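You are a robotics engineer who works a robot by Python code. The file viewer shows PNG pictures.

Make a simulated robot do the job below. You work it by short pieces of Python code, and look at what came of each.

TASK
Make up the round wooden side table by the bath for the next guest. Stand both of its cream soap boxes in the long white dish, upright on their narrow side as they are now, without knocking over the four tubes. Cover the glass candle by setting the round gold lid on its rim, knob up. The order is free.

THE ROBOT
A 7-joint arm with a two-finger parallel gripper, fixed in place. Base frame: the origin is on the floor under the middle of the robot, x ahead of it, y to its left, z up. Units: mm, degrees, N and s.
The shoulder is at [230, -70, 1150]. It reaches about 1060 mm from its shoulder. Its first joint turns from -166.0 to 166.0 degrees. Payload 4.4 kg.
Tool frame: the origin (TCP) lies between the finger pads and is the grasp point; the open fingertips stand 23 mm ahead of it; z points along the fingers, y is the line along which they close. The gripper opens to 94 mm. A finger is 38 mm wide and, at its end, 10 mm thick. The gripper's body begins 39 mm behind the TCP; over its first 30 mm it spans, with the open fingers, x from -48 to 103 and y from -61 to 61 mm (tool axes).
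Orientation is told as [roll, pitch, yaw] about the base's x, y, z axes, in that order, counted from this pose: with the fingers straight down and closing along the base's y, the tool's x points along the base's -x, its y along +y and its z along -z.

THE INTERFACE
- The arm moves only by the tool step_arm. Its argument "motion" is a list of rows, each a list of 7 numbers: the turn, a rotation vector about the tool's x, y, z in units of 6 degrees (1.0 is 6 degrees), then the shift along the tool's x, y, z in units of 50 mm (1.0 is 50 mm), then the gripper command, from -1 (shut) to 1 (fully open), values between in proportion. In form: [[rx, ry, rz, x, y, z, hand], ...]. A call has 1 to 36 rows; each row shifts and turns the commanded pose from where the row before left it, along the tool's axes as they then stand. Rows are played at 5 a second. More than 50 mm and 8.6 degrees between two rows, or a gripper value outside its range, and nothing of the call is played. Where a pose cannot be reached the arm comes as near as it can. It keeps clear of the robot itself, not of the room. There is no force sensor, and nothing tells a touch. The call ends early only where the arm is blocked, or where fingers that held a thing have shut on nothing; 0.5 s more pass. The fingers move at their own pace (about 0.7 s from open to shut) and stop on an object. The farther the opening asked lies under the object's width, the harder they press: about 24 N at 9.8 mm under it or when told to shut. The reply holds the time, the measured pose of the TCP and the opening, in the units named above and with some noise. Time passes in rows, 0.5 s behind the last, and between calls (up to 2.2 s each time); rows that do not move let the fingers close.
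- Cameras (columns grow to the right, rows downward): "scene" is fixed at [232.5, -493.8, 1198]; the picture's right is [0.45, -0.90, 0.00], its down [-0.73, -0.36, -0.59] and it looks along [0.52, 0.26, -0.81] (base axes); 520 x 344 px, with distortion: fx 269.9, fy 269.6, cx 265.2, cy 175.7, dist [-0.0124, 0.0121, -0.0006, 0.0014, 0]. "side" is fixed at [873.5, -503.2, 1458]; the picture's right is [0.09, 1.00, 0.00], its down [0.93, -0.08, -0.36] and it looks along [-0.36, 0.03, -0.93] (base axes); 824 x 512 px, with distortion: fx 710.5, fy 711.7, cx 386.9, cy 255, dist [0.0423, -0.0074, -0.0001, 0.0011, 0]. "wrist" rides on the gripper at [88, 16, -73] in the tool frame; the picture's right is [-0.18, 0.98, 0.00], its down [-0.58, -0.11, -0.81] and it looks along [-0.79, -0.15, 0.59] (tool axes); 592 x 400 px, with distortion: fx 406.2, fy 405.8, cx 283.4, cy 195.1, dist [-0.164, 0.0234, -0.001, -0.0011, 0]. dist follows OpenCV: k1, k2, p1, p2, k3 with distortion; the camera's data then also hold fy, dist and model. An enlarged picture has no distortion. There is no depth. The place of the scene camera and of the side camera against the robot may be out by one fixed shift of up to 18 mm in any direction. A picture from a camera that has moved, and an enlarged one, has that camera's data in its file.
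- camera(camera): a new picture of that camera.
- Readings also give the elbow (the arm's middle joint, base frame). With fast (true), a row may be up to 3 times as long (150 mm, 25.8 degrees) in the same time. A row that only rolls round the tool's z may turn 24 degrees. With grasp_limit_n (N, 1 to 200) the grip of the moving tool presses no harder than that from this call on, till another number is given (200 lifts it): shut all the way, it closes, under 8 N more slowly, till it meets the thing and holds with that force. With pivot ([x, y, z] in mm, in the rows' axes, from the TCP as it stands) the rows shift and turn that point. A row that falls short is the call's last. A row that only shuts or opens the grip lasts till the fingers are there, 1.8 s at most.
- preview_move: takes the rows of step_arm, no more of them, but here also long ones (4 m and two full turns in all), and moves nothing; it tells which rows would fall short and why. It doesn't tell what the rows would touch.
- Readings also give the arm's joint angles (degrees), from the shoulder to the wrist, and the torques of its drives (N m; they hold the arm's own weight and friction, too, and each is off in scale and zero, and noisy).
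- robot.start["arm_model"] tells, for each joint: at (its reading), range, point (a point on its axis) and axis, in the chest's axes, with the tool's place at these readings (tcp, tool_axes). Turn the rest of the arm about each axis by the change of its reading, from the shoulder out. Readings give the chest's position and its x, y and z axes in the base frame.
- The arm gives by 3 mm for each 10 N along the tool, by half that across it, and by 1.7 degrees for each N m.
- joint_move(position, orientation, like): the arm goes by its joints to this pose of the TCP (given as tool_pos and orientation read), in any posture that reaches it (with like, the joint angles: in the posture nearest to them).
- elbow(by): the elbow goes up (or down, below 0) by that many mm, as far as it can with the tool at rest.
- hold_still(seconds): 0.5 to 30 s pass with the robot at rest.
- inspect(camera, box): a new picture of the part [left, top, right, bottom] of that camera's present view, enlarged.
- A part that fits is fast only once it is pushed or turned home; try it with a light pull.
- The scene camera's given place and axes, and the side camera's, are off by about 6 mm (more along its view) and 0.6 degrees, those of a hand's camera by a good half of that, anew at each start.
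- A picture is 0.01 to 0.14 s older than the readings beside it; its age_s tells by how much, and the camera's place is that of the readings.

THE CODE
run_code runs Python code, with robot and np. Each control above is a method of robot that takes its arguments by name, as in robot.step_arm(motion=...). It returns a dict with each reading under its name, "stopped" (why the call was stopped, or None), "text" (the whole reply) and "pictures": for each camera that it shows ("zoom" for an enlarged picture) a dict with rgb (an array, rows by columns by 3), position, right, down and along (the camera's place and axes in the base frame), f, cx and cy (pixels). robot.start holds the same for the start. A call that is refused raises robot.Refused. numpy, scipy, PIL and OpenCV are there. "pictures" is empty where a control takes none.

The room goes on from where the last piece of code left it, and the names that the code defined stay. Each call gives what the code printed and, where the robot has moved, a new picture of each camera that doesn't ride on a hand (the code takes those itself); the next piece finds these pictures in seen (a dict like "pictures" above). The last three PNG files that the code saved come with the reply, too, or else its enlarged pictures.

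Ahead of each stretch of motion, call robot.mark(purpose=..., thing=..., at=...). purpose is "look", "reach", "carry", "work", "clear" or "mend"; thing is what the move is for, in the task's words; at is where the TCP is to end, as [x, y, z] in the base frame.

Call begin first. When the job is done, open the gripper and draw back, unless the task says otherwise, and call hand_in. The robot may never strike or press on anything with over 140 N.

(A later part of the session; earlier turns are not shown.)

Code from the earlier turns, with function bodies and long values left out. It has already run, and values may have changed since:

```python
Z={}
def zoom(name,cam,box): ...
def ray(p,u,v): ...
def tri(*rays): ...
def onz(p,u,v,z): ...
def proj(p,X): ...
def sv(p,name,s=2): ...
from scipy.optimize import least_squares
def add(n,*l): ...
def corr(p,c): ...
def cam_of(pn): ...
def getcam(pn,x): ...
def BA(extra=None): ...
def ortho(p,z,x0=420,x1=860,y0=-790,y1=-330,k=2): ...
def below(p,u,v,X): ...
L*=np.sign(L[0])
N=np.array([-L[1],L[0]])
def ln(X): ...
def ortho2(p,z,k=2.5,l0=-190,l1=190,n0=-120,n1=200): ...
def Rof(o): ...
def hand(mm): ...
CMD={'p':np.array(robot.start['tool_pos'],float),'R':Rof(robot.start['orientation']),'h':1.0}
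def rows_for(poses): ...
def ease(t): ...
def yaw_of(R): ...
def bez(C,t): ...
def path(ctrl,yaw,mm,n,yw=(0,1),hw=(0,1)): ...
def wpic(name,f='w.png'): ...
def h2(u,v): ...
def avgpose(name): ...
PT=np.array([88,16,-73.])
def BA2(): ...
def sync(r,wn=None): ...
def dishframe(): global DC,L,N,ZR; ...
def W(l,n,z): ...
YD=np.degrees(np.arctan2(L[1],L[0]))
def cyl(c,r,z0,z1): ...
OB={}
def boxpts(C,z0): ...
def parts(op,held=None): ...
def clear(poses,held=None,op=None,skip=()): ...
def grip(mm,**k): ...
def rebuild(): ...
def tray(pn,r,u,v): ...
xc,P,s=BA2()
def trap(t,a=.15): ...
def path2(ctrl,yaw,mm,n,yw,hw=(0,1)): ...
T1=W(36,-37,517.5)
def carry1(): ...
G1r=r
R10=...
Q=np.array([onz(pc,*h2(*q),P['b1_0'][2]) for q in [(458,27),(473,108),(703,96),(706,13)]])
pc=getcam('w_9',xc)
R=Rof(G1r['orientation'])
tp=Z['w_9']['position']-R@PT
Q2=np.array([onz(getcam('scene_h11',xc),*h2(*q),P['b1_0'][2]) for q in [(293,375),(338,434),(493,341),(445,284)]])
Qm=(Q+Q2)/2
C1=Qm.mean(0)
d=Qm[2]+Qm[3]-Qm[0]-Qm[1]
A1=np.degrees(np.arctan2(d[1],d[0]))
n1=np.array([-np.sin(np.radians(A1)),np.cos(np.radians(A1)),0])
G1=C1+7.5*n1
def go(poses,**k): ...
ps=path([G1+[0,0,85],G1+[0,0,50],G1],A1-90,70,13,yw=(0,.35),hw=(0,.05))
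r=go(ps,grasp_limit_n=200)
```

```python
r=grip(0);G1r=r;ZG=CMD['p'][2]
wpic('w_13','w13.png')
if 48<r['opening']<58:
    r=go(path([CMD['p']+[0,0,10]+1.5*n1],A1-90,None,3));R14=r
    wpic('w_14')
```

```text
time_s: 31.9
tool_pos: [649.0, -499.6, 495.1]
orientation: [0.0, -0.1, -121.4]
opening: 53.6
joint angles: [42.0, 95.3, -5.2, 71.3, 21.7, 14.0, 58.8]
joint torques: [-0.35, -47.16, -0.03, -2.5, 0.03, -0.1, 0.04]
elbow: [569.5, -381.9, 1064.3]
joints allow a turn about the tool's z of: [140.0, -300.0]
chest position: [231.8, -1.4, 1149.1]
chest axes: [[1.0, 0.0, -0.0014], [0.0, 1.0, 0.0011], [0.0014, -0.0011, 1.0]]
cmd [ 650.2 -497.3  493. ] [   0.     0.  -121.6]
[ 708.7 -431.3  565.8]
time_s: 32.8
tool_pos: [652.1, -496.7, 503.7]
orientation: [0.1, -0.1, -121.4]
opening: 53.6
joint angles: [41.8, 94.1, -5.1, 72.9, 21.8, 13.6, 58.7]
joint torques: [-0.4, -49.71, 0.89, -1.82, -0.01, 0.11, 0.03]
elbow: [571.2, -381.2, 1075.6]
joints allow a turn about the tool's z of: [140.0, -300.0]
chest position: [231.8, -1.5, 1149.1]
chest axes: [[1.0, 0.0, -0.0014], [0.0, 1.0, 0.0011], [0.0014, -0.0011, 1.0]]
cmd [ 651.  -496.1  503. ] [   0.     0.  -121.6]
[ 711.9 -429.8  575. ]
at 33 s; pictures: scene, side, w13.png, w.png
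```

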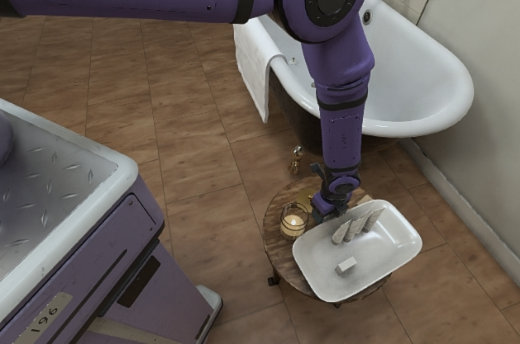

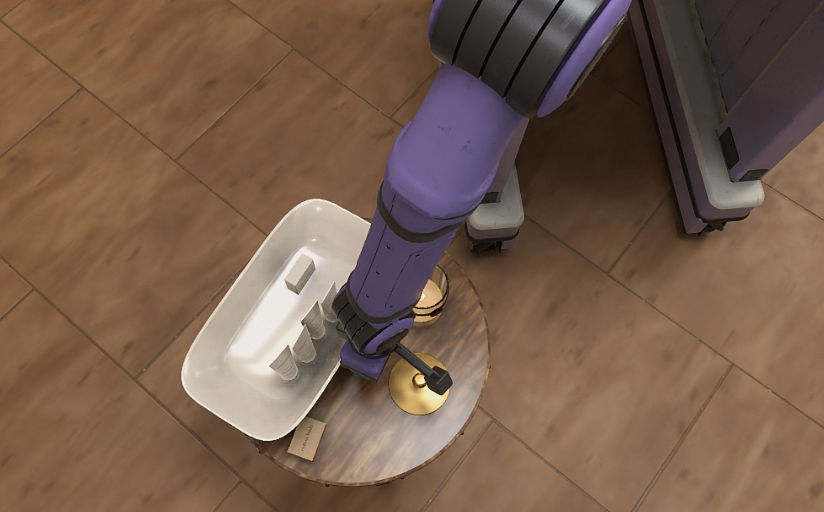

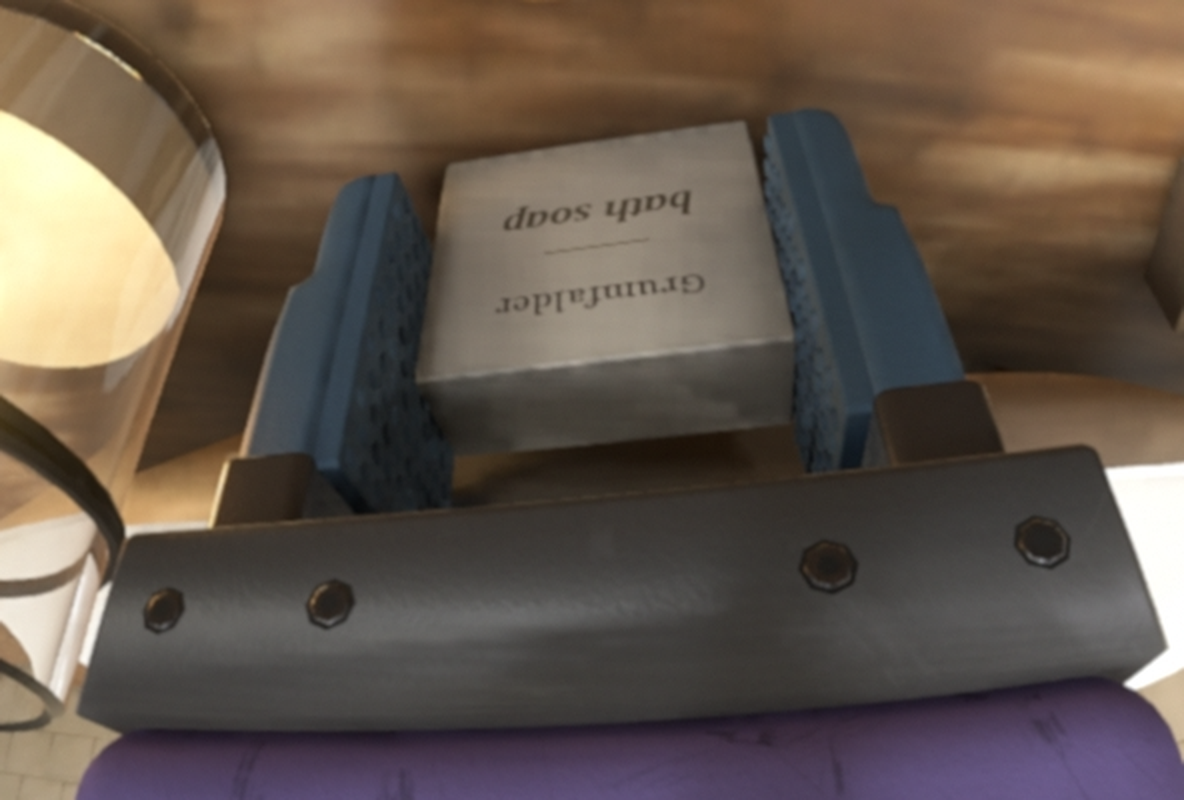

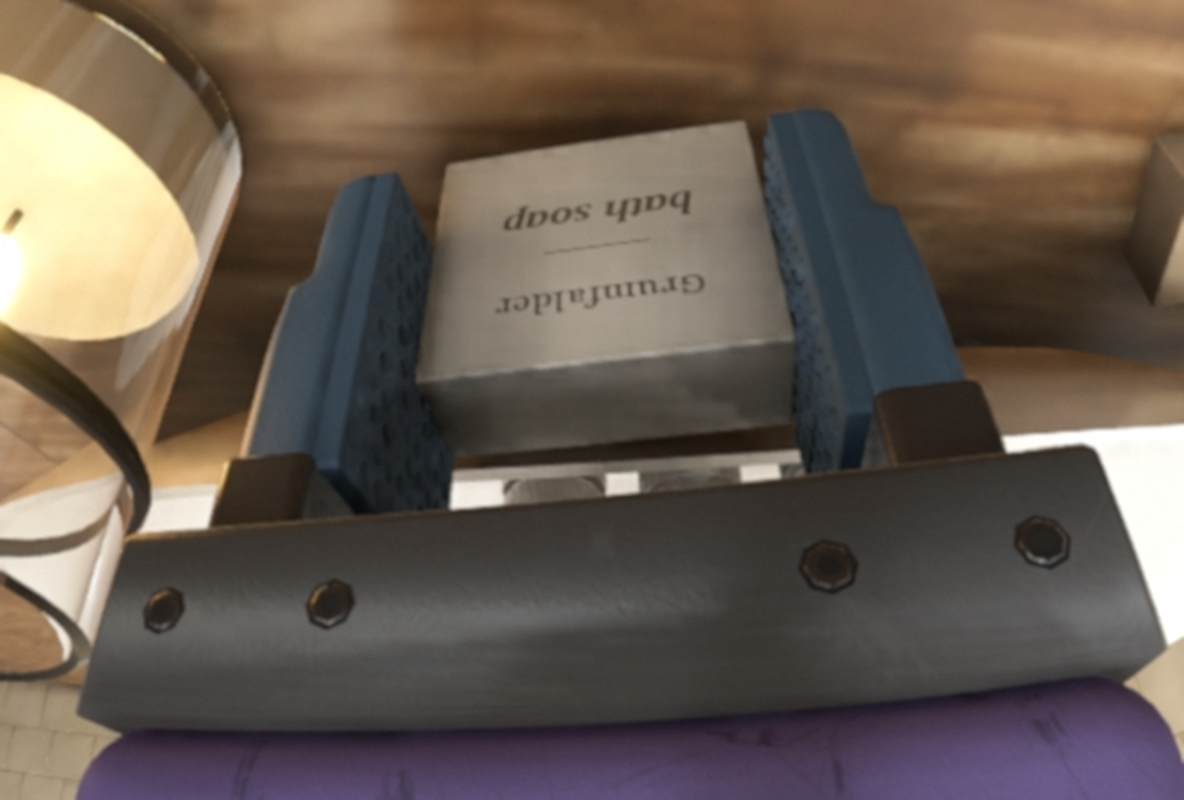

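```python
T1=W(36,-35,509);p0=CMD['p']
ps=path2([p0+[0,0,85],p0+np.r_[10*N+6*L,160],p0+[0,0,200],T1+[0,0,210],T1+np.r_[-6*N,160],T1+[0,0,80],T1+[0,0,12]],YD+90,None,35,yw=(.16,.87))
clear(ps,held=([-17,-27,-5],[4,27,43]),op=54,skip=('b1',))
robot.mark(purpose='carry',thing='cream soap box (the larger one), into the long white dish',at=[round(float(v)) for v in T1])
r=go(ps);R15=r
wpic('w_15')
sv(zoom('side_h15','side',[170,240,390,400]),'b.png',1)
```

```text
max step 16.20490555151312 8.30320644453981 {'tubes': (21.2, 'back', 34), 'candle': (9.0, 'body', 0), 'lid': (24.7, 'held', 0), 'dish': (5.4, 'fin-1', 0), 'b2': (25.9, 'fin1', 34)}
time_s: 40.0
tool_pos: [596.7, -654.2, 521.2]
orientation: [0.1, 0.1, 53.5]
opening: 53.6
joint angles: [70.8, 100.7, 26.0, 54.1, -49.7, 34.5, -85.4]
joint torques: [0.24, -52.95, 9.24, -3.14, -0.04, -0.13, 0.06]
elbow: [398.1, -490.8, 1027.7]
joints allow a turn about the tool's z of: [310.0, -90.0]
chest position: [231.6, -1.9, 1149.1]
chest axes: [[1.0, 0.0, -0.0012], [0.0, 1.0, 0.0014], [0.0012, -0.0014, 1.0]]
cmd [ 597.8 -654.3  521. ] [ 0.   0.  53.8]
[ 532.9 -716.   594.2]
side_h15 3.21 times; it has an f, cx and cy of its own (511, 824, 3) 2277.3 753.5 47.9
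at 40 s; pictures: scene, side, w.png, b.png
```

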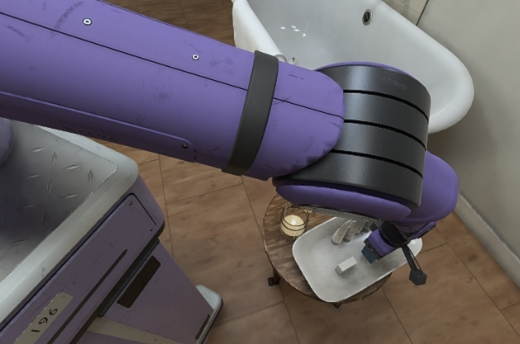

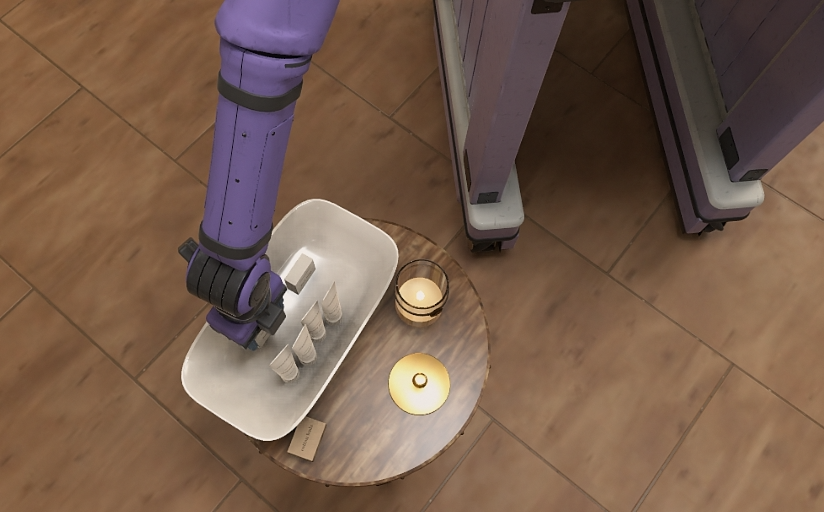

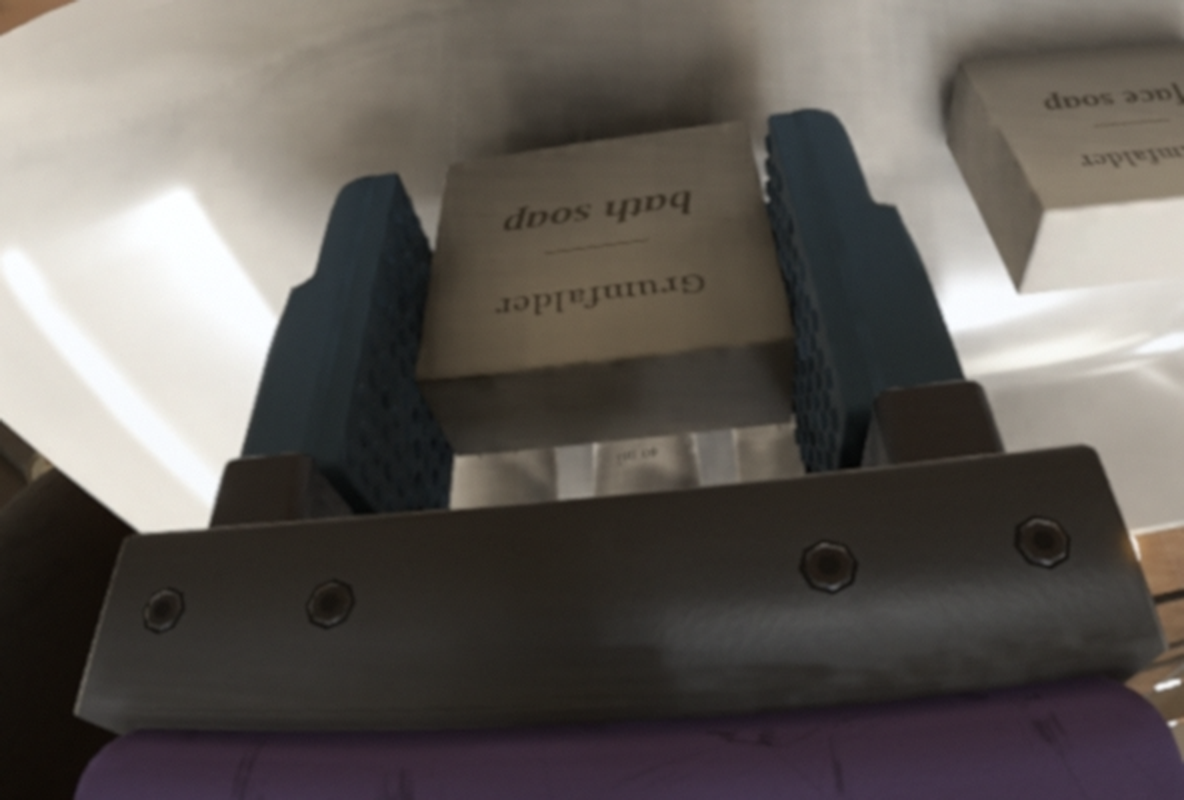

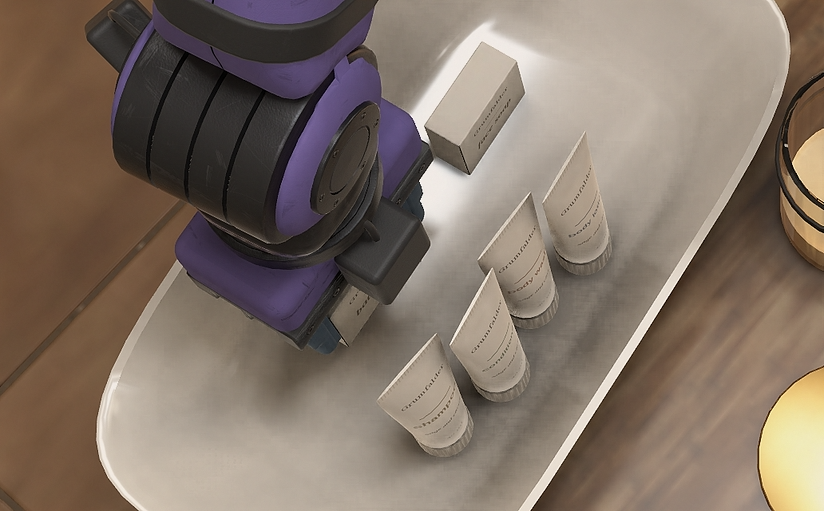

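```python
r=go(path([CMD['p']+[0,0,-13]],YD+90,None,4));R16=r
wpic('w_16')
sv(zoom('side_lid2','side',[365,335,475,425]),'b.png',1)
```

```text
time_s: 41.1
tool_pos: [598.0, -653.4, 512.3]
orientation: [0.1, 0.1, 53.5]
opening: 53.6
joint angles: [70.5, 102.4, 26.4, 51.6, -49.4, 35.0, -86.6]
joint torques: [-0.67, -49.94, 8.47, -2.63, 0.04, -0.39, 0.05]
elbow: [397.2, -485.8, 1015.1]
joints allow a turn about the tool's z of: [310.0, -90.0]
chest position: [231.5, -1.7, 1149.2]
chest axes: [[1.0, 0.0, -0.0011], [0.0, 1.0, 0.0013], [0.0011, -0.0013, 1.0]]
cmd [ 597.8 -654.3  508. ] [ 0.   0.  53.8]
[ 531.9 -715.2  582.3]
side_lid2 5.70 times; it has an f, cx and cy of its own (511, 824, 3) 4052.5 223.5 -455.1
at 41 s; pictures: scene, side, w.png, b.png
```

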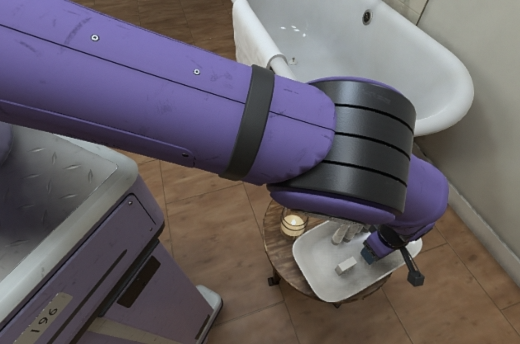

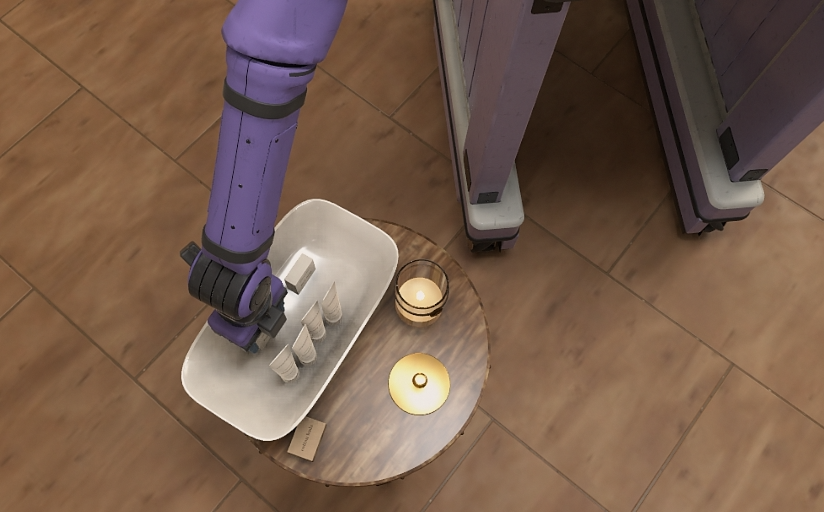

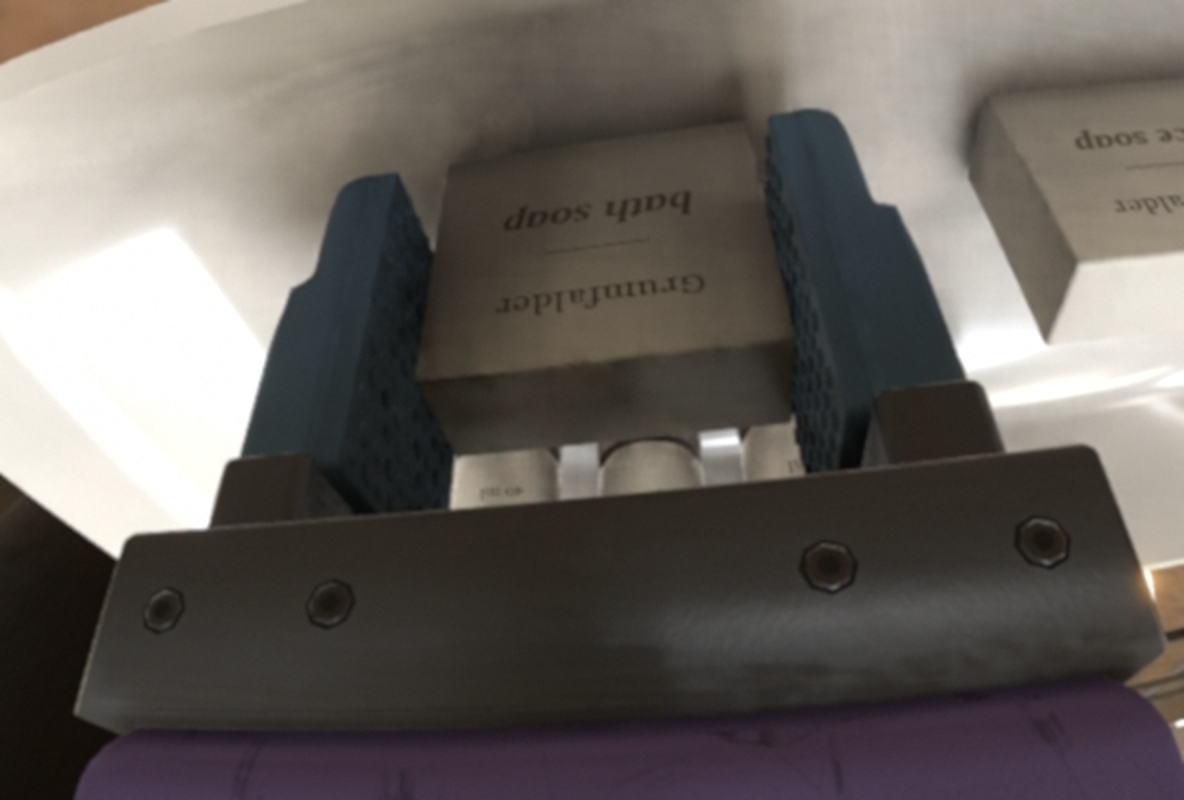

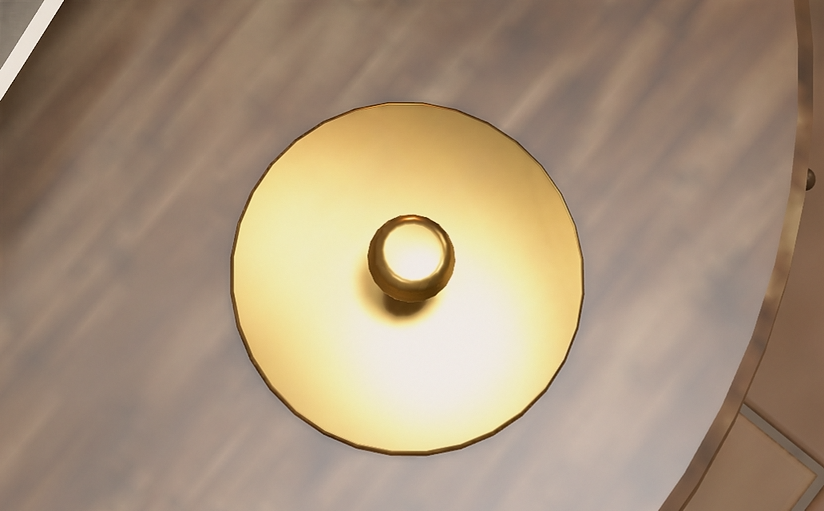

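```python
c1=np.r_[np.array([597.3,-653.8])+6.5*N,515];OB['b1']=boxpts([c1+np.r_[a*26.8*L+b*10.2*N,0] for a,b in((1,1),(1,-1),(-1,-1),(-1,1))],468)
robot.mark(purpose='clear',thing='cream soap box (the larger one), standing in the dish',at=[598,-654,510])
r=go([(CMD['p']+[0,0,1.5],CMD['R'].copy(),hand(56)),(CMD['p']+[0,0,1.5],CMD['R'].copy(),hand(72))])
wpic('w_17','w17.png')
if r['opening']>66:
    GL=np.r_[P['knob'][:2],483];HL=GL+[0,0,58];p0=CMD['p']
    ps=path([p0+[0,0,100],p0+np.r_[-6*N,170],HL+[0,0,150],HL+[0,0,70],HL],YD+90,50,19,hw=(.45,.7))
    clear(ps)
    robot.mark(purpose='reach',thing='round gold lid, by its knob',at=[round(float(v)) for v in GL])
    r=go(ps);R18=r
    wpic('w_18')
    sv(zoom('scene_h18','scene',[262,165,372,245]),'a.png')
    sv(zoom('side_h18','side',[190,240,410,400]),'b.png',1)
    print(proj(getcam('w_18',xc),P['knob'])*2)
```

```text
time_s: 41.5
tool_pos: [598.2, -653.0, 512.6]
orientation: [0.1, 0.0, 53.5]
opening: 72.6
joint angles: [70.5, 102.3, 26.4, 51.7, -49.4, 35.0, -86.5]
joint torques: [0.3, -50.99, 8.73, -2.91, 0.05, -0.01, 0.01]
elbow: [394.4, -488.8, 1012.2]
joints allow a turn about the tool's z of: [310.0, -90.0]
chest position: [231.6, -1.8, 1149.1]
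chest axes: [[1.0, 0.0, -0.0012], [0.0, 1.0, 0.0014], [0.0012, -0.0014, 1.0]]
cmd [ 597.8 -654.3  509.5] [ 0.   0.  53.8]
[ 532.2 -714.8  582.6]
max step 35.14601011563464 1.5651687578795763e-14 {'tubes': (20.0, 'back', 0), 'candle': (32.7, 'fin1', 18), 'lid': (35.8, 'tip-1', 18), 'dish': (16.8, 'tip-1', 0), 'b1': (8.5, 'fin1', 0), 'b2': (15.6, 'fin1', 0)}
time_s: 45.7
tool_pos: [692.5, -438.6, 544.5]
orientation: [-0.1, 0.3, 53.8]
opening: 51.5
joint angles: [48.8, 89.9, 13.9, 80.0, -55.7, 17.2, -48.1]
joint torques: [1.19, -48.83, 7.02, -0.98, 0.08, 0.04, 0.03]
elbow: [544.4, -415.2, 1112.2]
joints allow a turn about the tool's z of: [320.0, -130.0]
chest position: [231.8, -1.5, 1149.1]
chest axes: [[1.0, 0.0, -0.0014], [0.0, 1.0, 0.0011], [0.0014, -0.0011, 1.0]]
cmd [ 693.7 -438.1  541. ] [ 0.   0.  53.8]
[ 628.9 -498.9  616.4]
scene_h18 4.32 times; it has an f, cx and cy of its own (347, 520, 3) 1166.1 35.9 46.0
side_h18 3.21 times; it has an f, cx and cy of its own (511, 824, 3) 2277.3 689.6 47.9
[[591.6  85. ]]
at 46 s; pictures: scene, side, w.png, a.png, b.png
```

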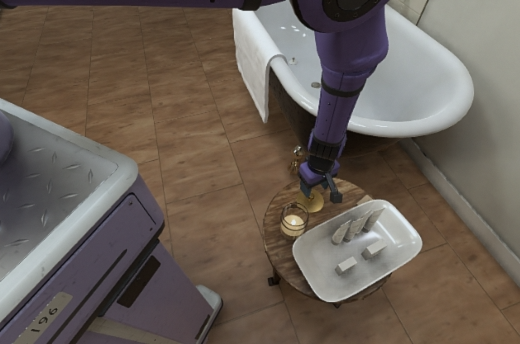

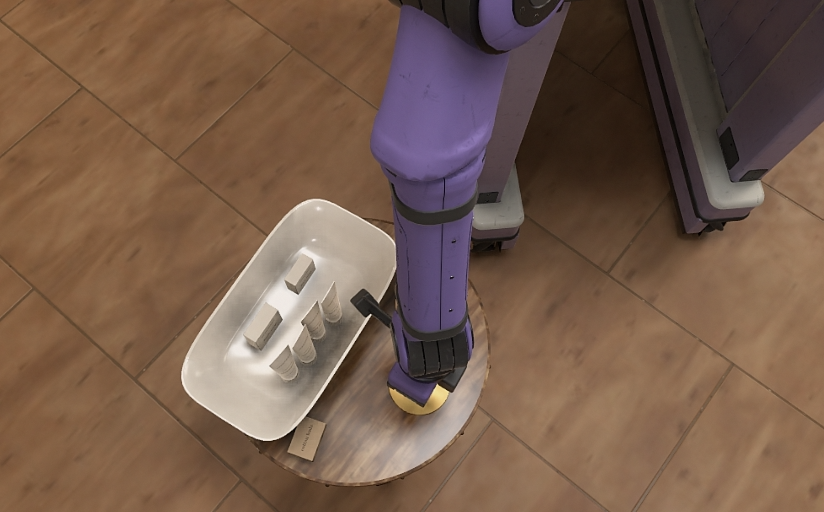

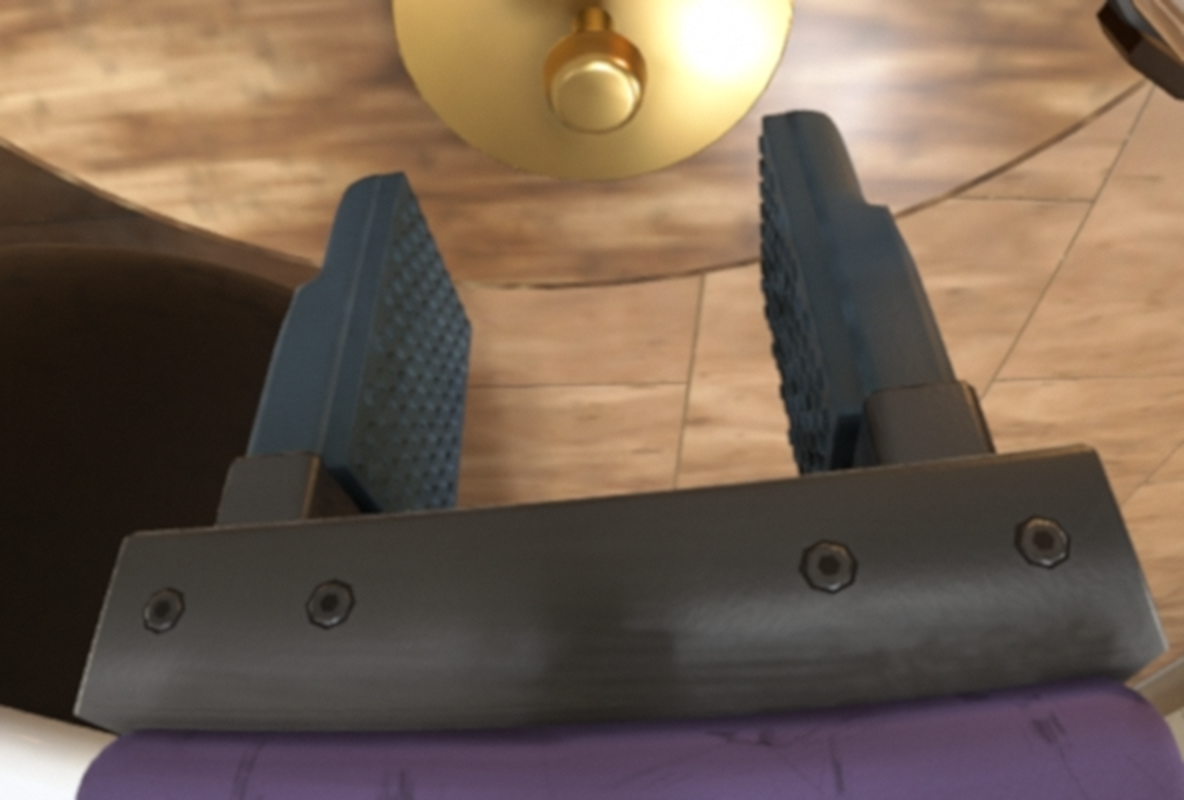

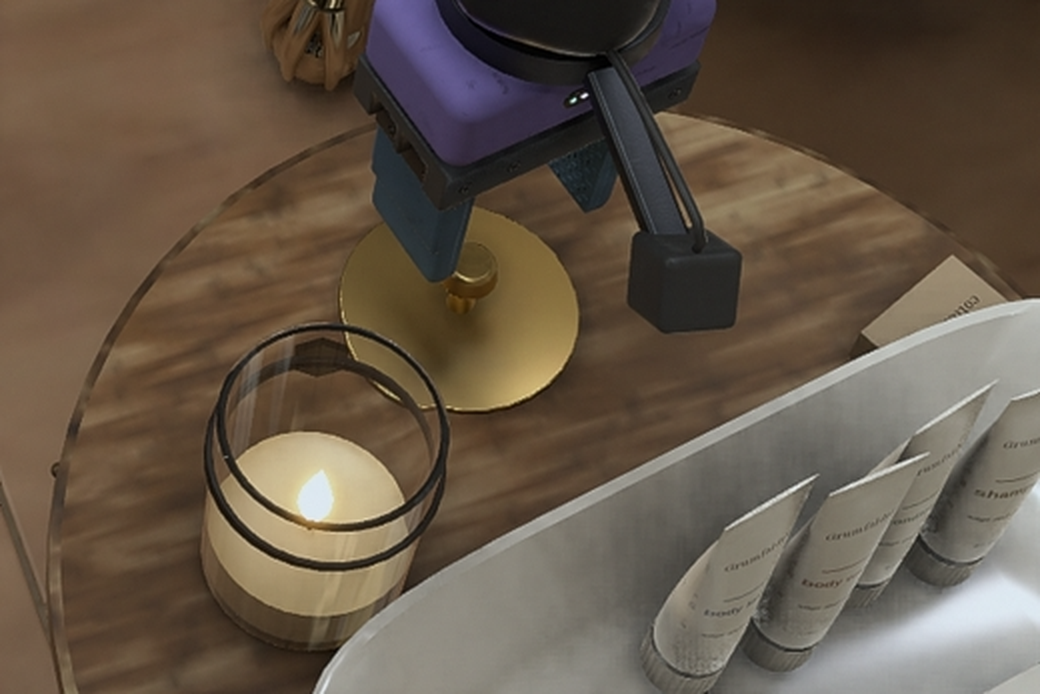

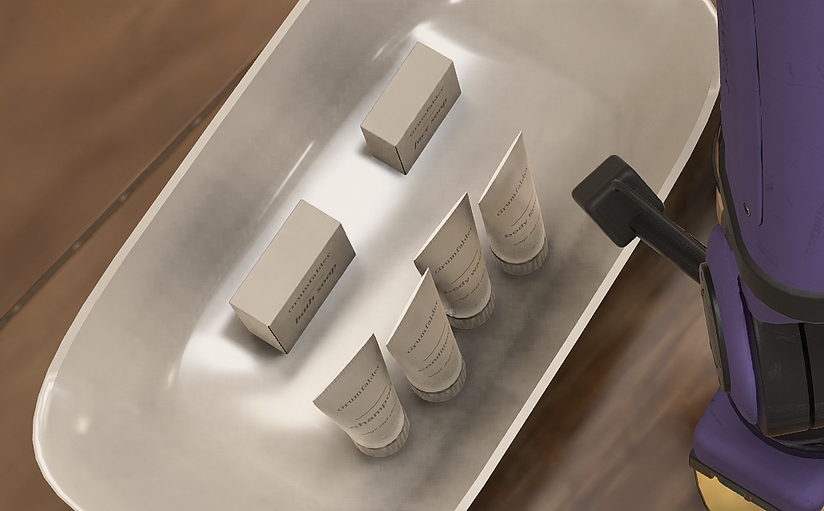

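```python
def circ(obs,x0):
    def f(x): return [np.linalg.norm(onz(getcam(pn,xc),*q,x[2])[:2]-x[:2])-x[3] for pn,l in obs.items() for q in l]
    o=least_squares(f,x0);print(o.x,o.fun);return o.x
H=lambda l:[h2(*q) for q in l]
LID=circ({'side_lid2':[(408,102),(230,278),(585,278),(408,456)],'scene_h11':H([(200,93),(53,215),(348,220),(215,348)]),'w_18':H([(590,182),(392,10),(793,15),(450,120),(725,130)])},[694,-438,453,44])
RIM=circ({'side_candle':[(425,63),(275,210),(578,205),(425,348)],'scene_h18':H([(325,326),(221,420),(446,435),(340,527)])},[578,-426,546,35])
RIM2=circ({'side_candle':[(425,63),(275,210),(578,205),(425,348)],'scene_h18':H([(325,326),(221,420),(446,435),(340,527)]),'w_7':H([(100,360),(208,280),(130,150),(20,85)])},[578,-426,546,35])
print(onz(getcam('w_18',xc),*h2(595.5,80),476.5))
sync(R18,'w_18')
GL=np.r_[(LID[:2]+P['knob'][:2]+onz(getcam('w_18',xc),*h2(595.5,80),476.5)[:2])/3,483];print(GL)
ps=path([GL+[0,0,30],GL],YD+90,None,7);clear(ps)
r=go(ps);R19=r
wpic('w_19')
sv(zoom('scene_h19','scene',[262,165,372,245]),'a.png')
```

```text
[ 693.4 -437.8  451.9   43.7] [-0.   0.3  0.   0.2  1.  -0.1  0.3 -0.4  0.3  0.1  0.6 -1.7 -0.7]
[ 577.8 -426.2  546.3   34.5] [-0.2  0.1  0.1 -0.2  0.1  0.   0.   0.1]
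[ 577.8 -426.   546.1   34.4] [-0.1  0.4 -0.  -0.1  0.3 -0.1  0.4  0.2 -0.3 -0.5 -0.4  0.2]
[ 692.3 -438.5  476.5]
sync [-0.6  0.2  3. ]
[ 693.1 -438.1  483. ]
max step 12.971920801383984 1.5651687578795763e-14 {'tubes': (35.0, 'cam', 6), 'candle': (18.7, 'body', 6), 'lid': (6.1, 'tip1', 6), 'dish': (31.6, 'cam', 6), 'b1': (109.7, 'cam', 6), 'b2': (110.4, 'cam', 6)}
time_s: 47.4
tool_pos: [694.1, -437.5, 481.1]
orientation: [-0.1, 0.3, 53.8]
opening: 51.5
joint angles: [49.1, 98.0, 15.2, 70.5, -55.3, 18.7, -51.3]
joint torques: [0.13, -49.34, 6.77, -0.67, -0.02, -0.1, 0.07]
elbow: [534.3, -408.3, 1045.2]
joints allow a turn about the tool's z of: [310.0, -130.0]
chest position: [231.8, -1.5, 1149.1]
chest axes: [[1.0, 0.0, -0.0014], [0.0, 1.0, 0.0011], [0.0014, -0.0011, 1.0]]
cmd [ 693.1 -438.1  483. ] [ 0.   0.  53.8]
[ 629.2 -498.5  553.5]
scene_h19 4.32 times; it has an f, cx and cy of its own (347, 520, 3) 1166.1 35.9 46.0
at 47 s; pictures: scene, side, w.png, a.png
```

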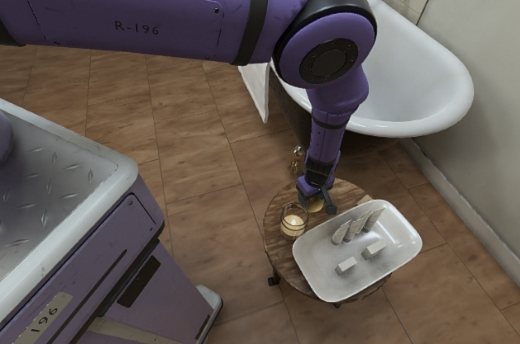

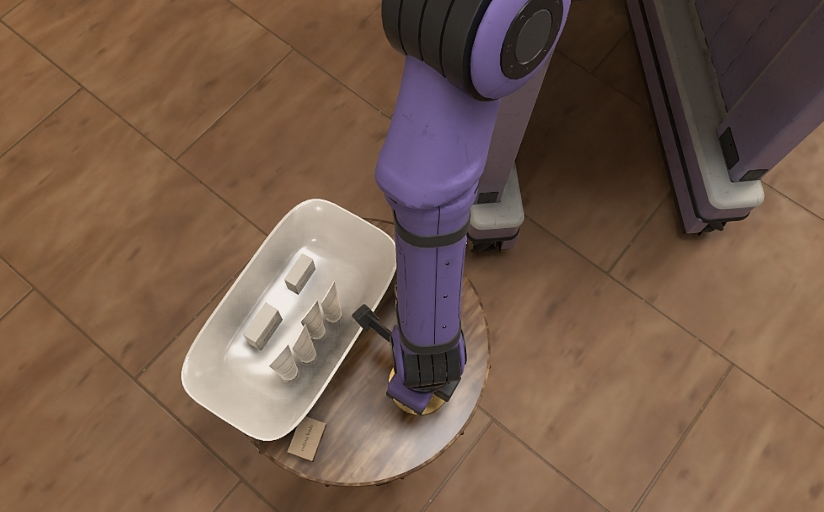

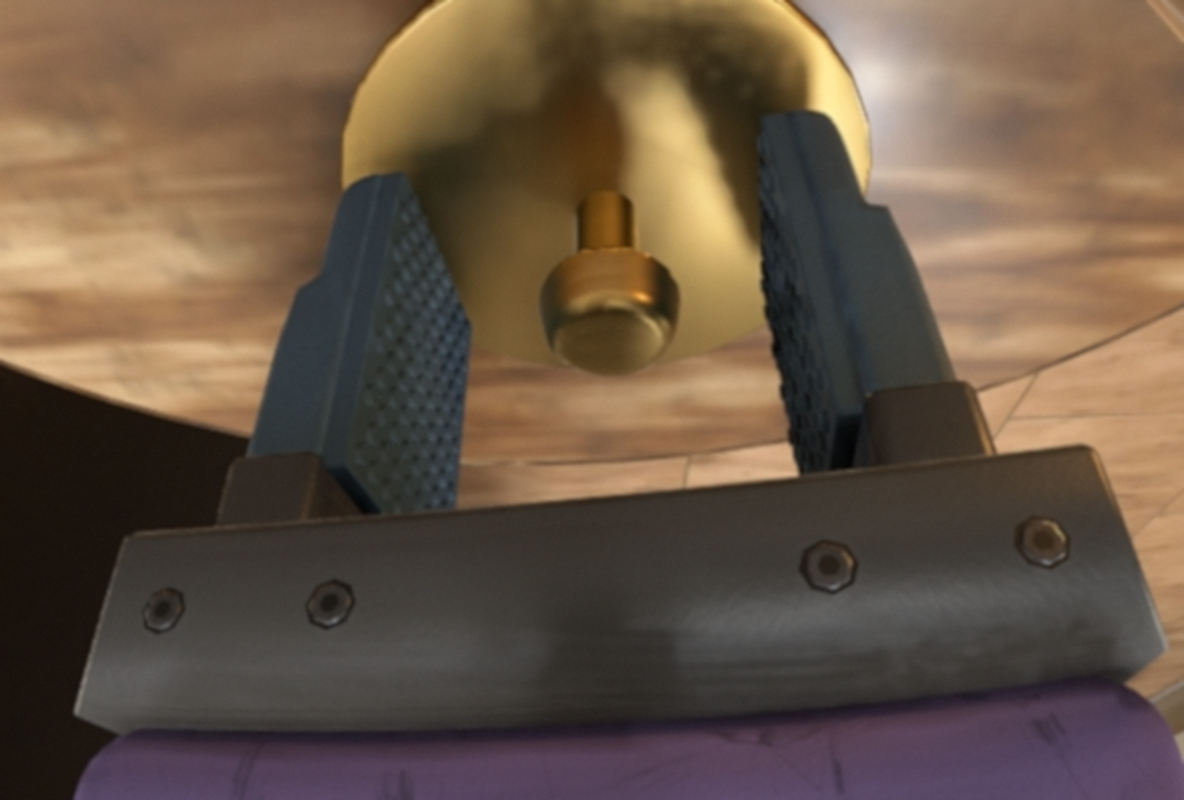

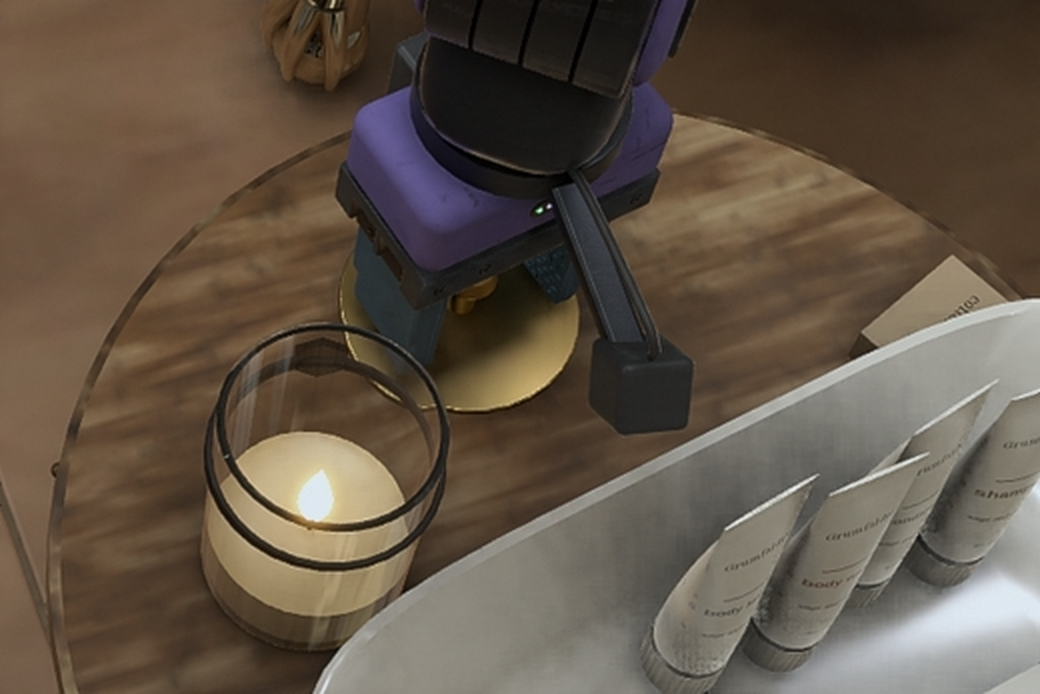

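```python
r=grip(0);GLr=r
wpic('w_20','w20.png')
if 17<r['opening']<25:
    p0=CMD['p'];TL=p0+np.r_[RIM[:2]-LID[:2],95.5]
    ps=path([p0+[0,0,80],p0+[0,0,150],TL+[20,0,65],TL+[0,0,45],TL+[0,0,12]],YD+90,None,16)
    dmin=min(np.hypot(np.maximum(0,np.linalg.norm(OB['candle'][:,:2]-p[:2],axis=1)-44),OB['candle'][:,2]-(p[2]-31)).min() for p,_,_ in ps[:-3]);print('lid to candle',dmin)
    clear(ps,op=22,skip=('lid',))
    assert dmin>12
    robot.mark(purpose='carry',thing='round gold lid, onto the rim of the glass candle',at=[round(float(v)) for v in TL])
    r=go(ps);R21=r
    wpic('w_21')
    sv(zoom('scene_h21','scene',[255,175,345,245]),'a.png')
    sv(zoom('side_h21','side',[350,235,490,335]),'b.png',1)
```

```text
time_s: 48.2
tool_pos: [693.4, -439.1, 482.6]
orientation: [0.1, 0.3, 53.9]
opening: 19.9
joint angles: [49.1, 98.0, 15.3, 70.6, -55.2, 18.8, -51.4]
joint torques: [0.08, -47.91, 6.76, -1.28, 0.03, -0.18, 0.03]
elbow: [537.2, -409.3, 1043.3]
joints allow a turn about the tool's z of: [310.0, -130.0]
chest position: [231.8, -1.5, 1149.1]
chest axes: [[1.0, 0.0, -0.0014], [0.0, 1.0, 0.0011], [0.0014, -0.0011, 1.0]]
cmd [ 693.1 -438.1  483. ] [ 0.   0.  53.8]
[ 629.3 -497.6  554. ]
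lid to candle 17.59149697594238
max step 24.530516258401594 1.5651687578795763e-14 {'tubes': (35.3, 'cam', 0), 'candle': (18.3, 'body', 2), 'dish': (33.8, 'cam', 0), 'b1': (110.2, 'cam', 0), 'b2': (111.0, 'cam', 0)}
time_s: 51.8
tool_pos: [578.0, -426.3, 589.8]
orientation: [0.0, 0.3, 53.9]
opening: 19.8
joint angles: [43.0, 81.0, -3.0, 100.7, -55.4, -3.3, -41.9]
joint torques: [-0.55, -45.33, 0.41, 0.47, 0.1, -0.08, -0.1]
elbow: [570.4, -391.2, 1182.0]
joints allow a turn about the tool's z of: [360.0, -190.0]
chest position: [231.8, -1.4, 1149.1]
chest axes: [[1.0, 0.0, -0.0014], [0.0, 1.0, 0.0011], [0.0014, -0.0011, 1.0]]
cmd [ 577.6 -426.6  590.5] [ 0.   0.  53.8]
[ 514.4 -488.2  660. ]
scene_h21 4.94 times; it has an f, cx and cy of its own (347, 520, 3) 1334.1 88.0 3.2
side_h21 5.12 times; it has an f, cx and cy of its own (511, 824, 3) 3636.3 242.9 102.3
at 52 s; pictures: scene, side, w.png, a.png, b.png
```

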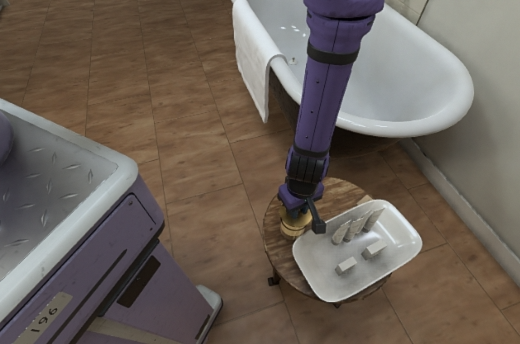

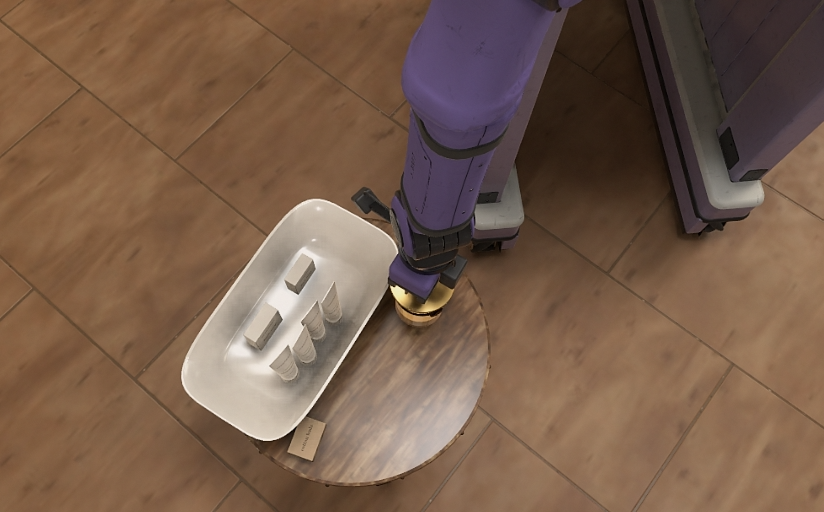

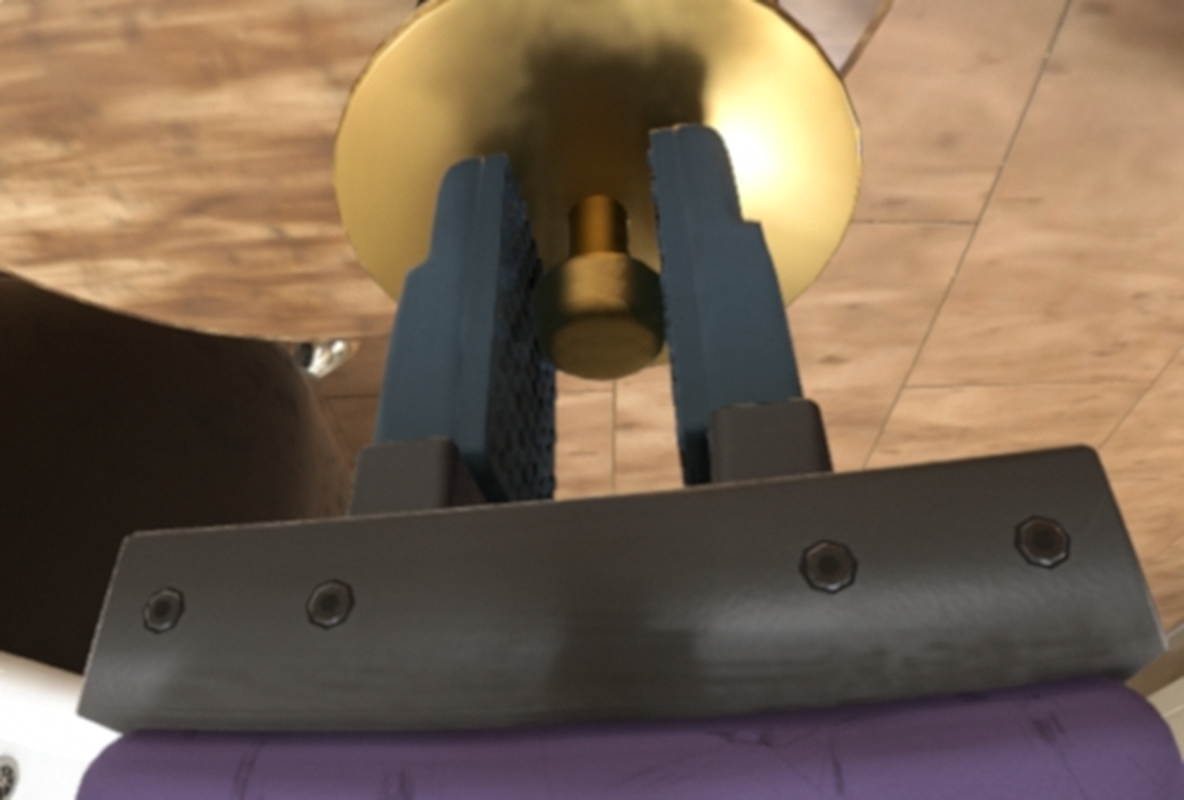

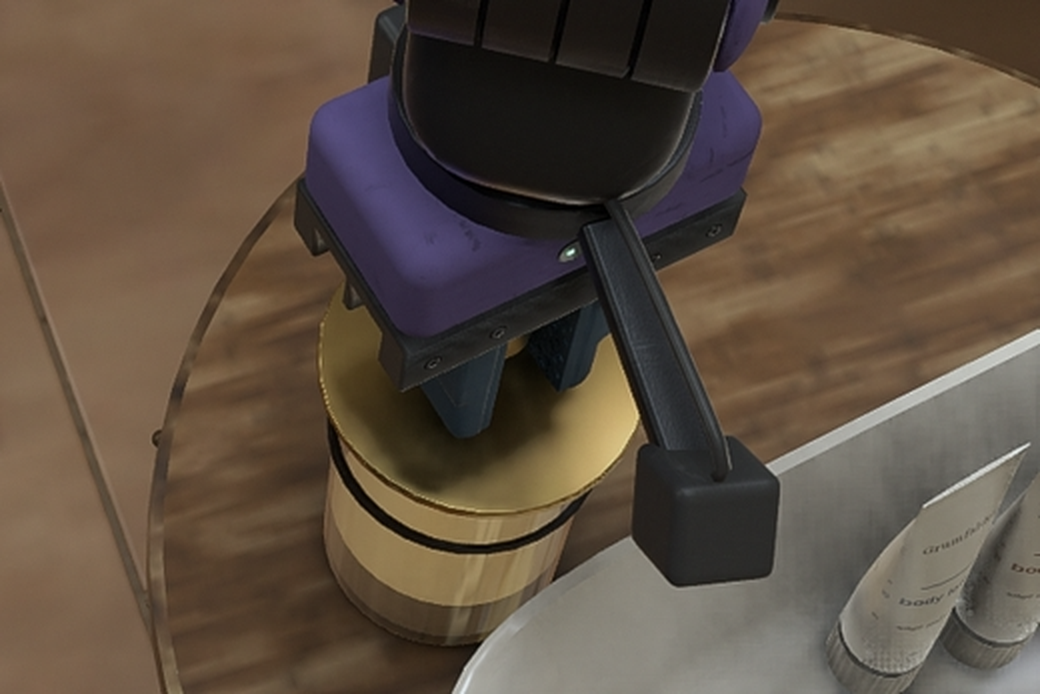

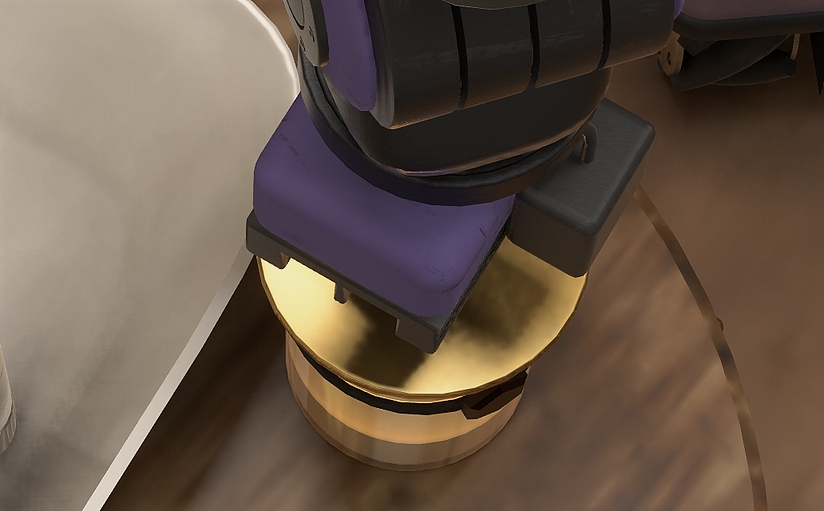

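```python
LH=circ({'side_h21':[(258,262),(280,322),(345,381),(425,399),(510,378),(565,325),(587,277)],'scene_h21':H([(318,360),(330,420),(400,490),(495,514),(580,493),(632,437)])},[578,-426,558,44]);print(LH-RIM)
```

```text
[ 578.5 -426.9  557.4   43.5] [ 0.3  0.5  0.5 -0.1 -0.1 -0.6 -0.3  0.3  0.8 -0.  -0.6 -0.2 -0.5]
[ 0.6 -0.7 11.1  9. ]
at 52 s; pictures: none, as the robot has not moved
```

```python
r=go(path([CMD['p']+[-.5,.6,-11.7]],YD+90,None,5));R22=r
wpic('w_22')
sv(zoom('scene_h22','scene',[255,175,345,245]),'a.png')
sv(zoom('side_h22','side',[350,235,490,335]),'b.png',1)
```

```text
time_s: 53.1
tool_pos: [576.8, -425.6, 577.0]
orientation: [0.0, 0.3, 53.9]
opening: 19.8
joint angles: [42.7, 82.4, -3.2, 99.6, -55.2, -3.6, -41.8]
joint torques: [0.65, -46.34, 1.37, 1.4, -0.07, 0.01, 0.04]
elbow: [570.7, -388.1, 1170.7]
joints allow a turn about the tool's z of: [360.0, -190.0]
chest position: [231.8, -1.4, 1149.1]
chest axes: [[1.0, 0.0, -0.0014], [0.0, 1.0, 0.001], [0.0014, -0.001, 1.0]]
cmd [ 577.1 -426.   578.8] [ 0.   0.  53.8]
[ 512.9 -486.6  649.4]
scene_h22 4.94 times; it has an f, cx and cy of its own (347, 520, 3) 1334.1 88.0 3.2
side_h22 5.12 times; it has an f, cx and cy of its own (511, 824, 3) 3636.3 242.9 102.3
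at 53 s; pictures: scene, side, w.png, a.png, b.png
```

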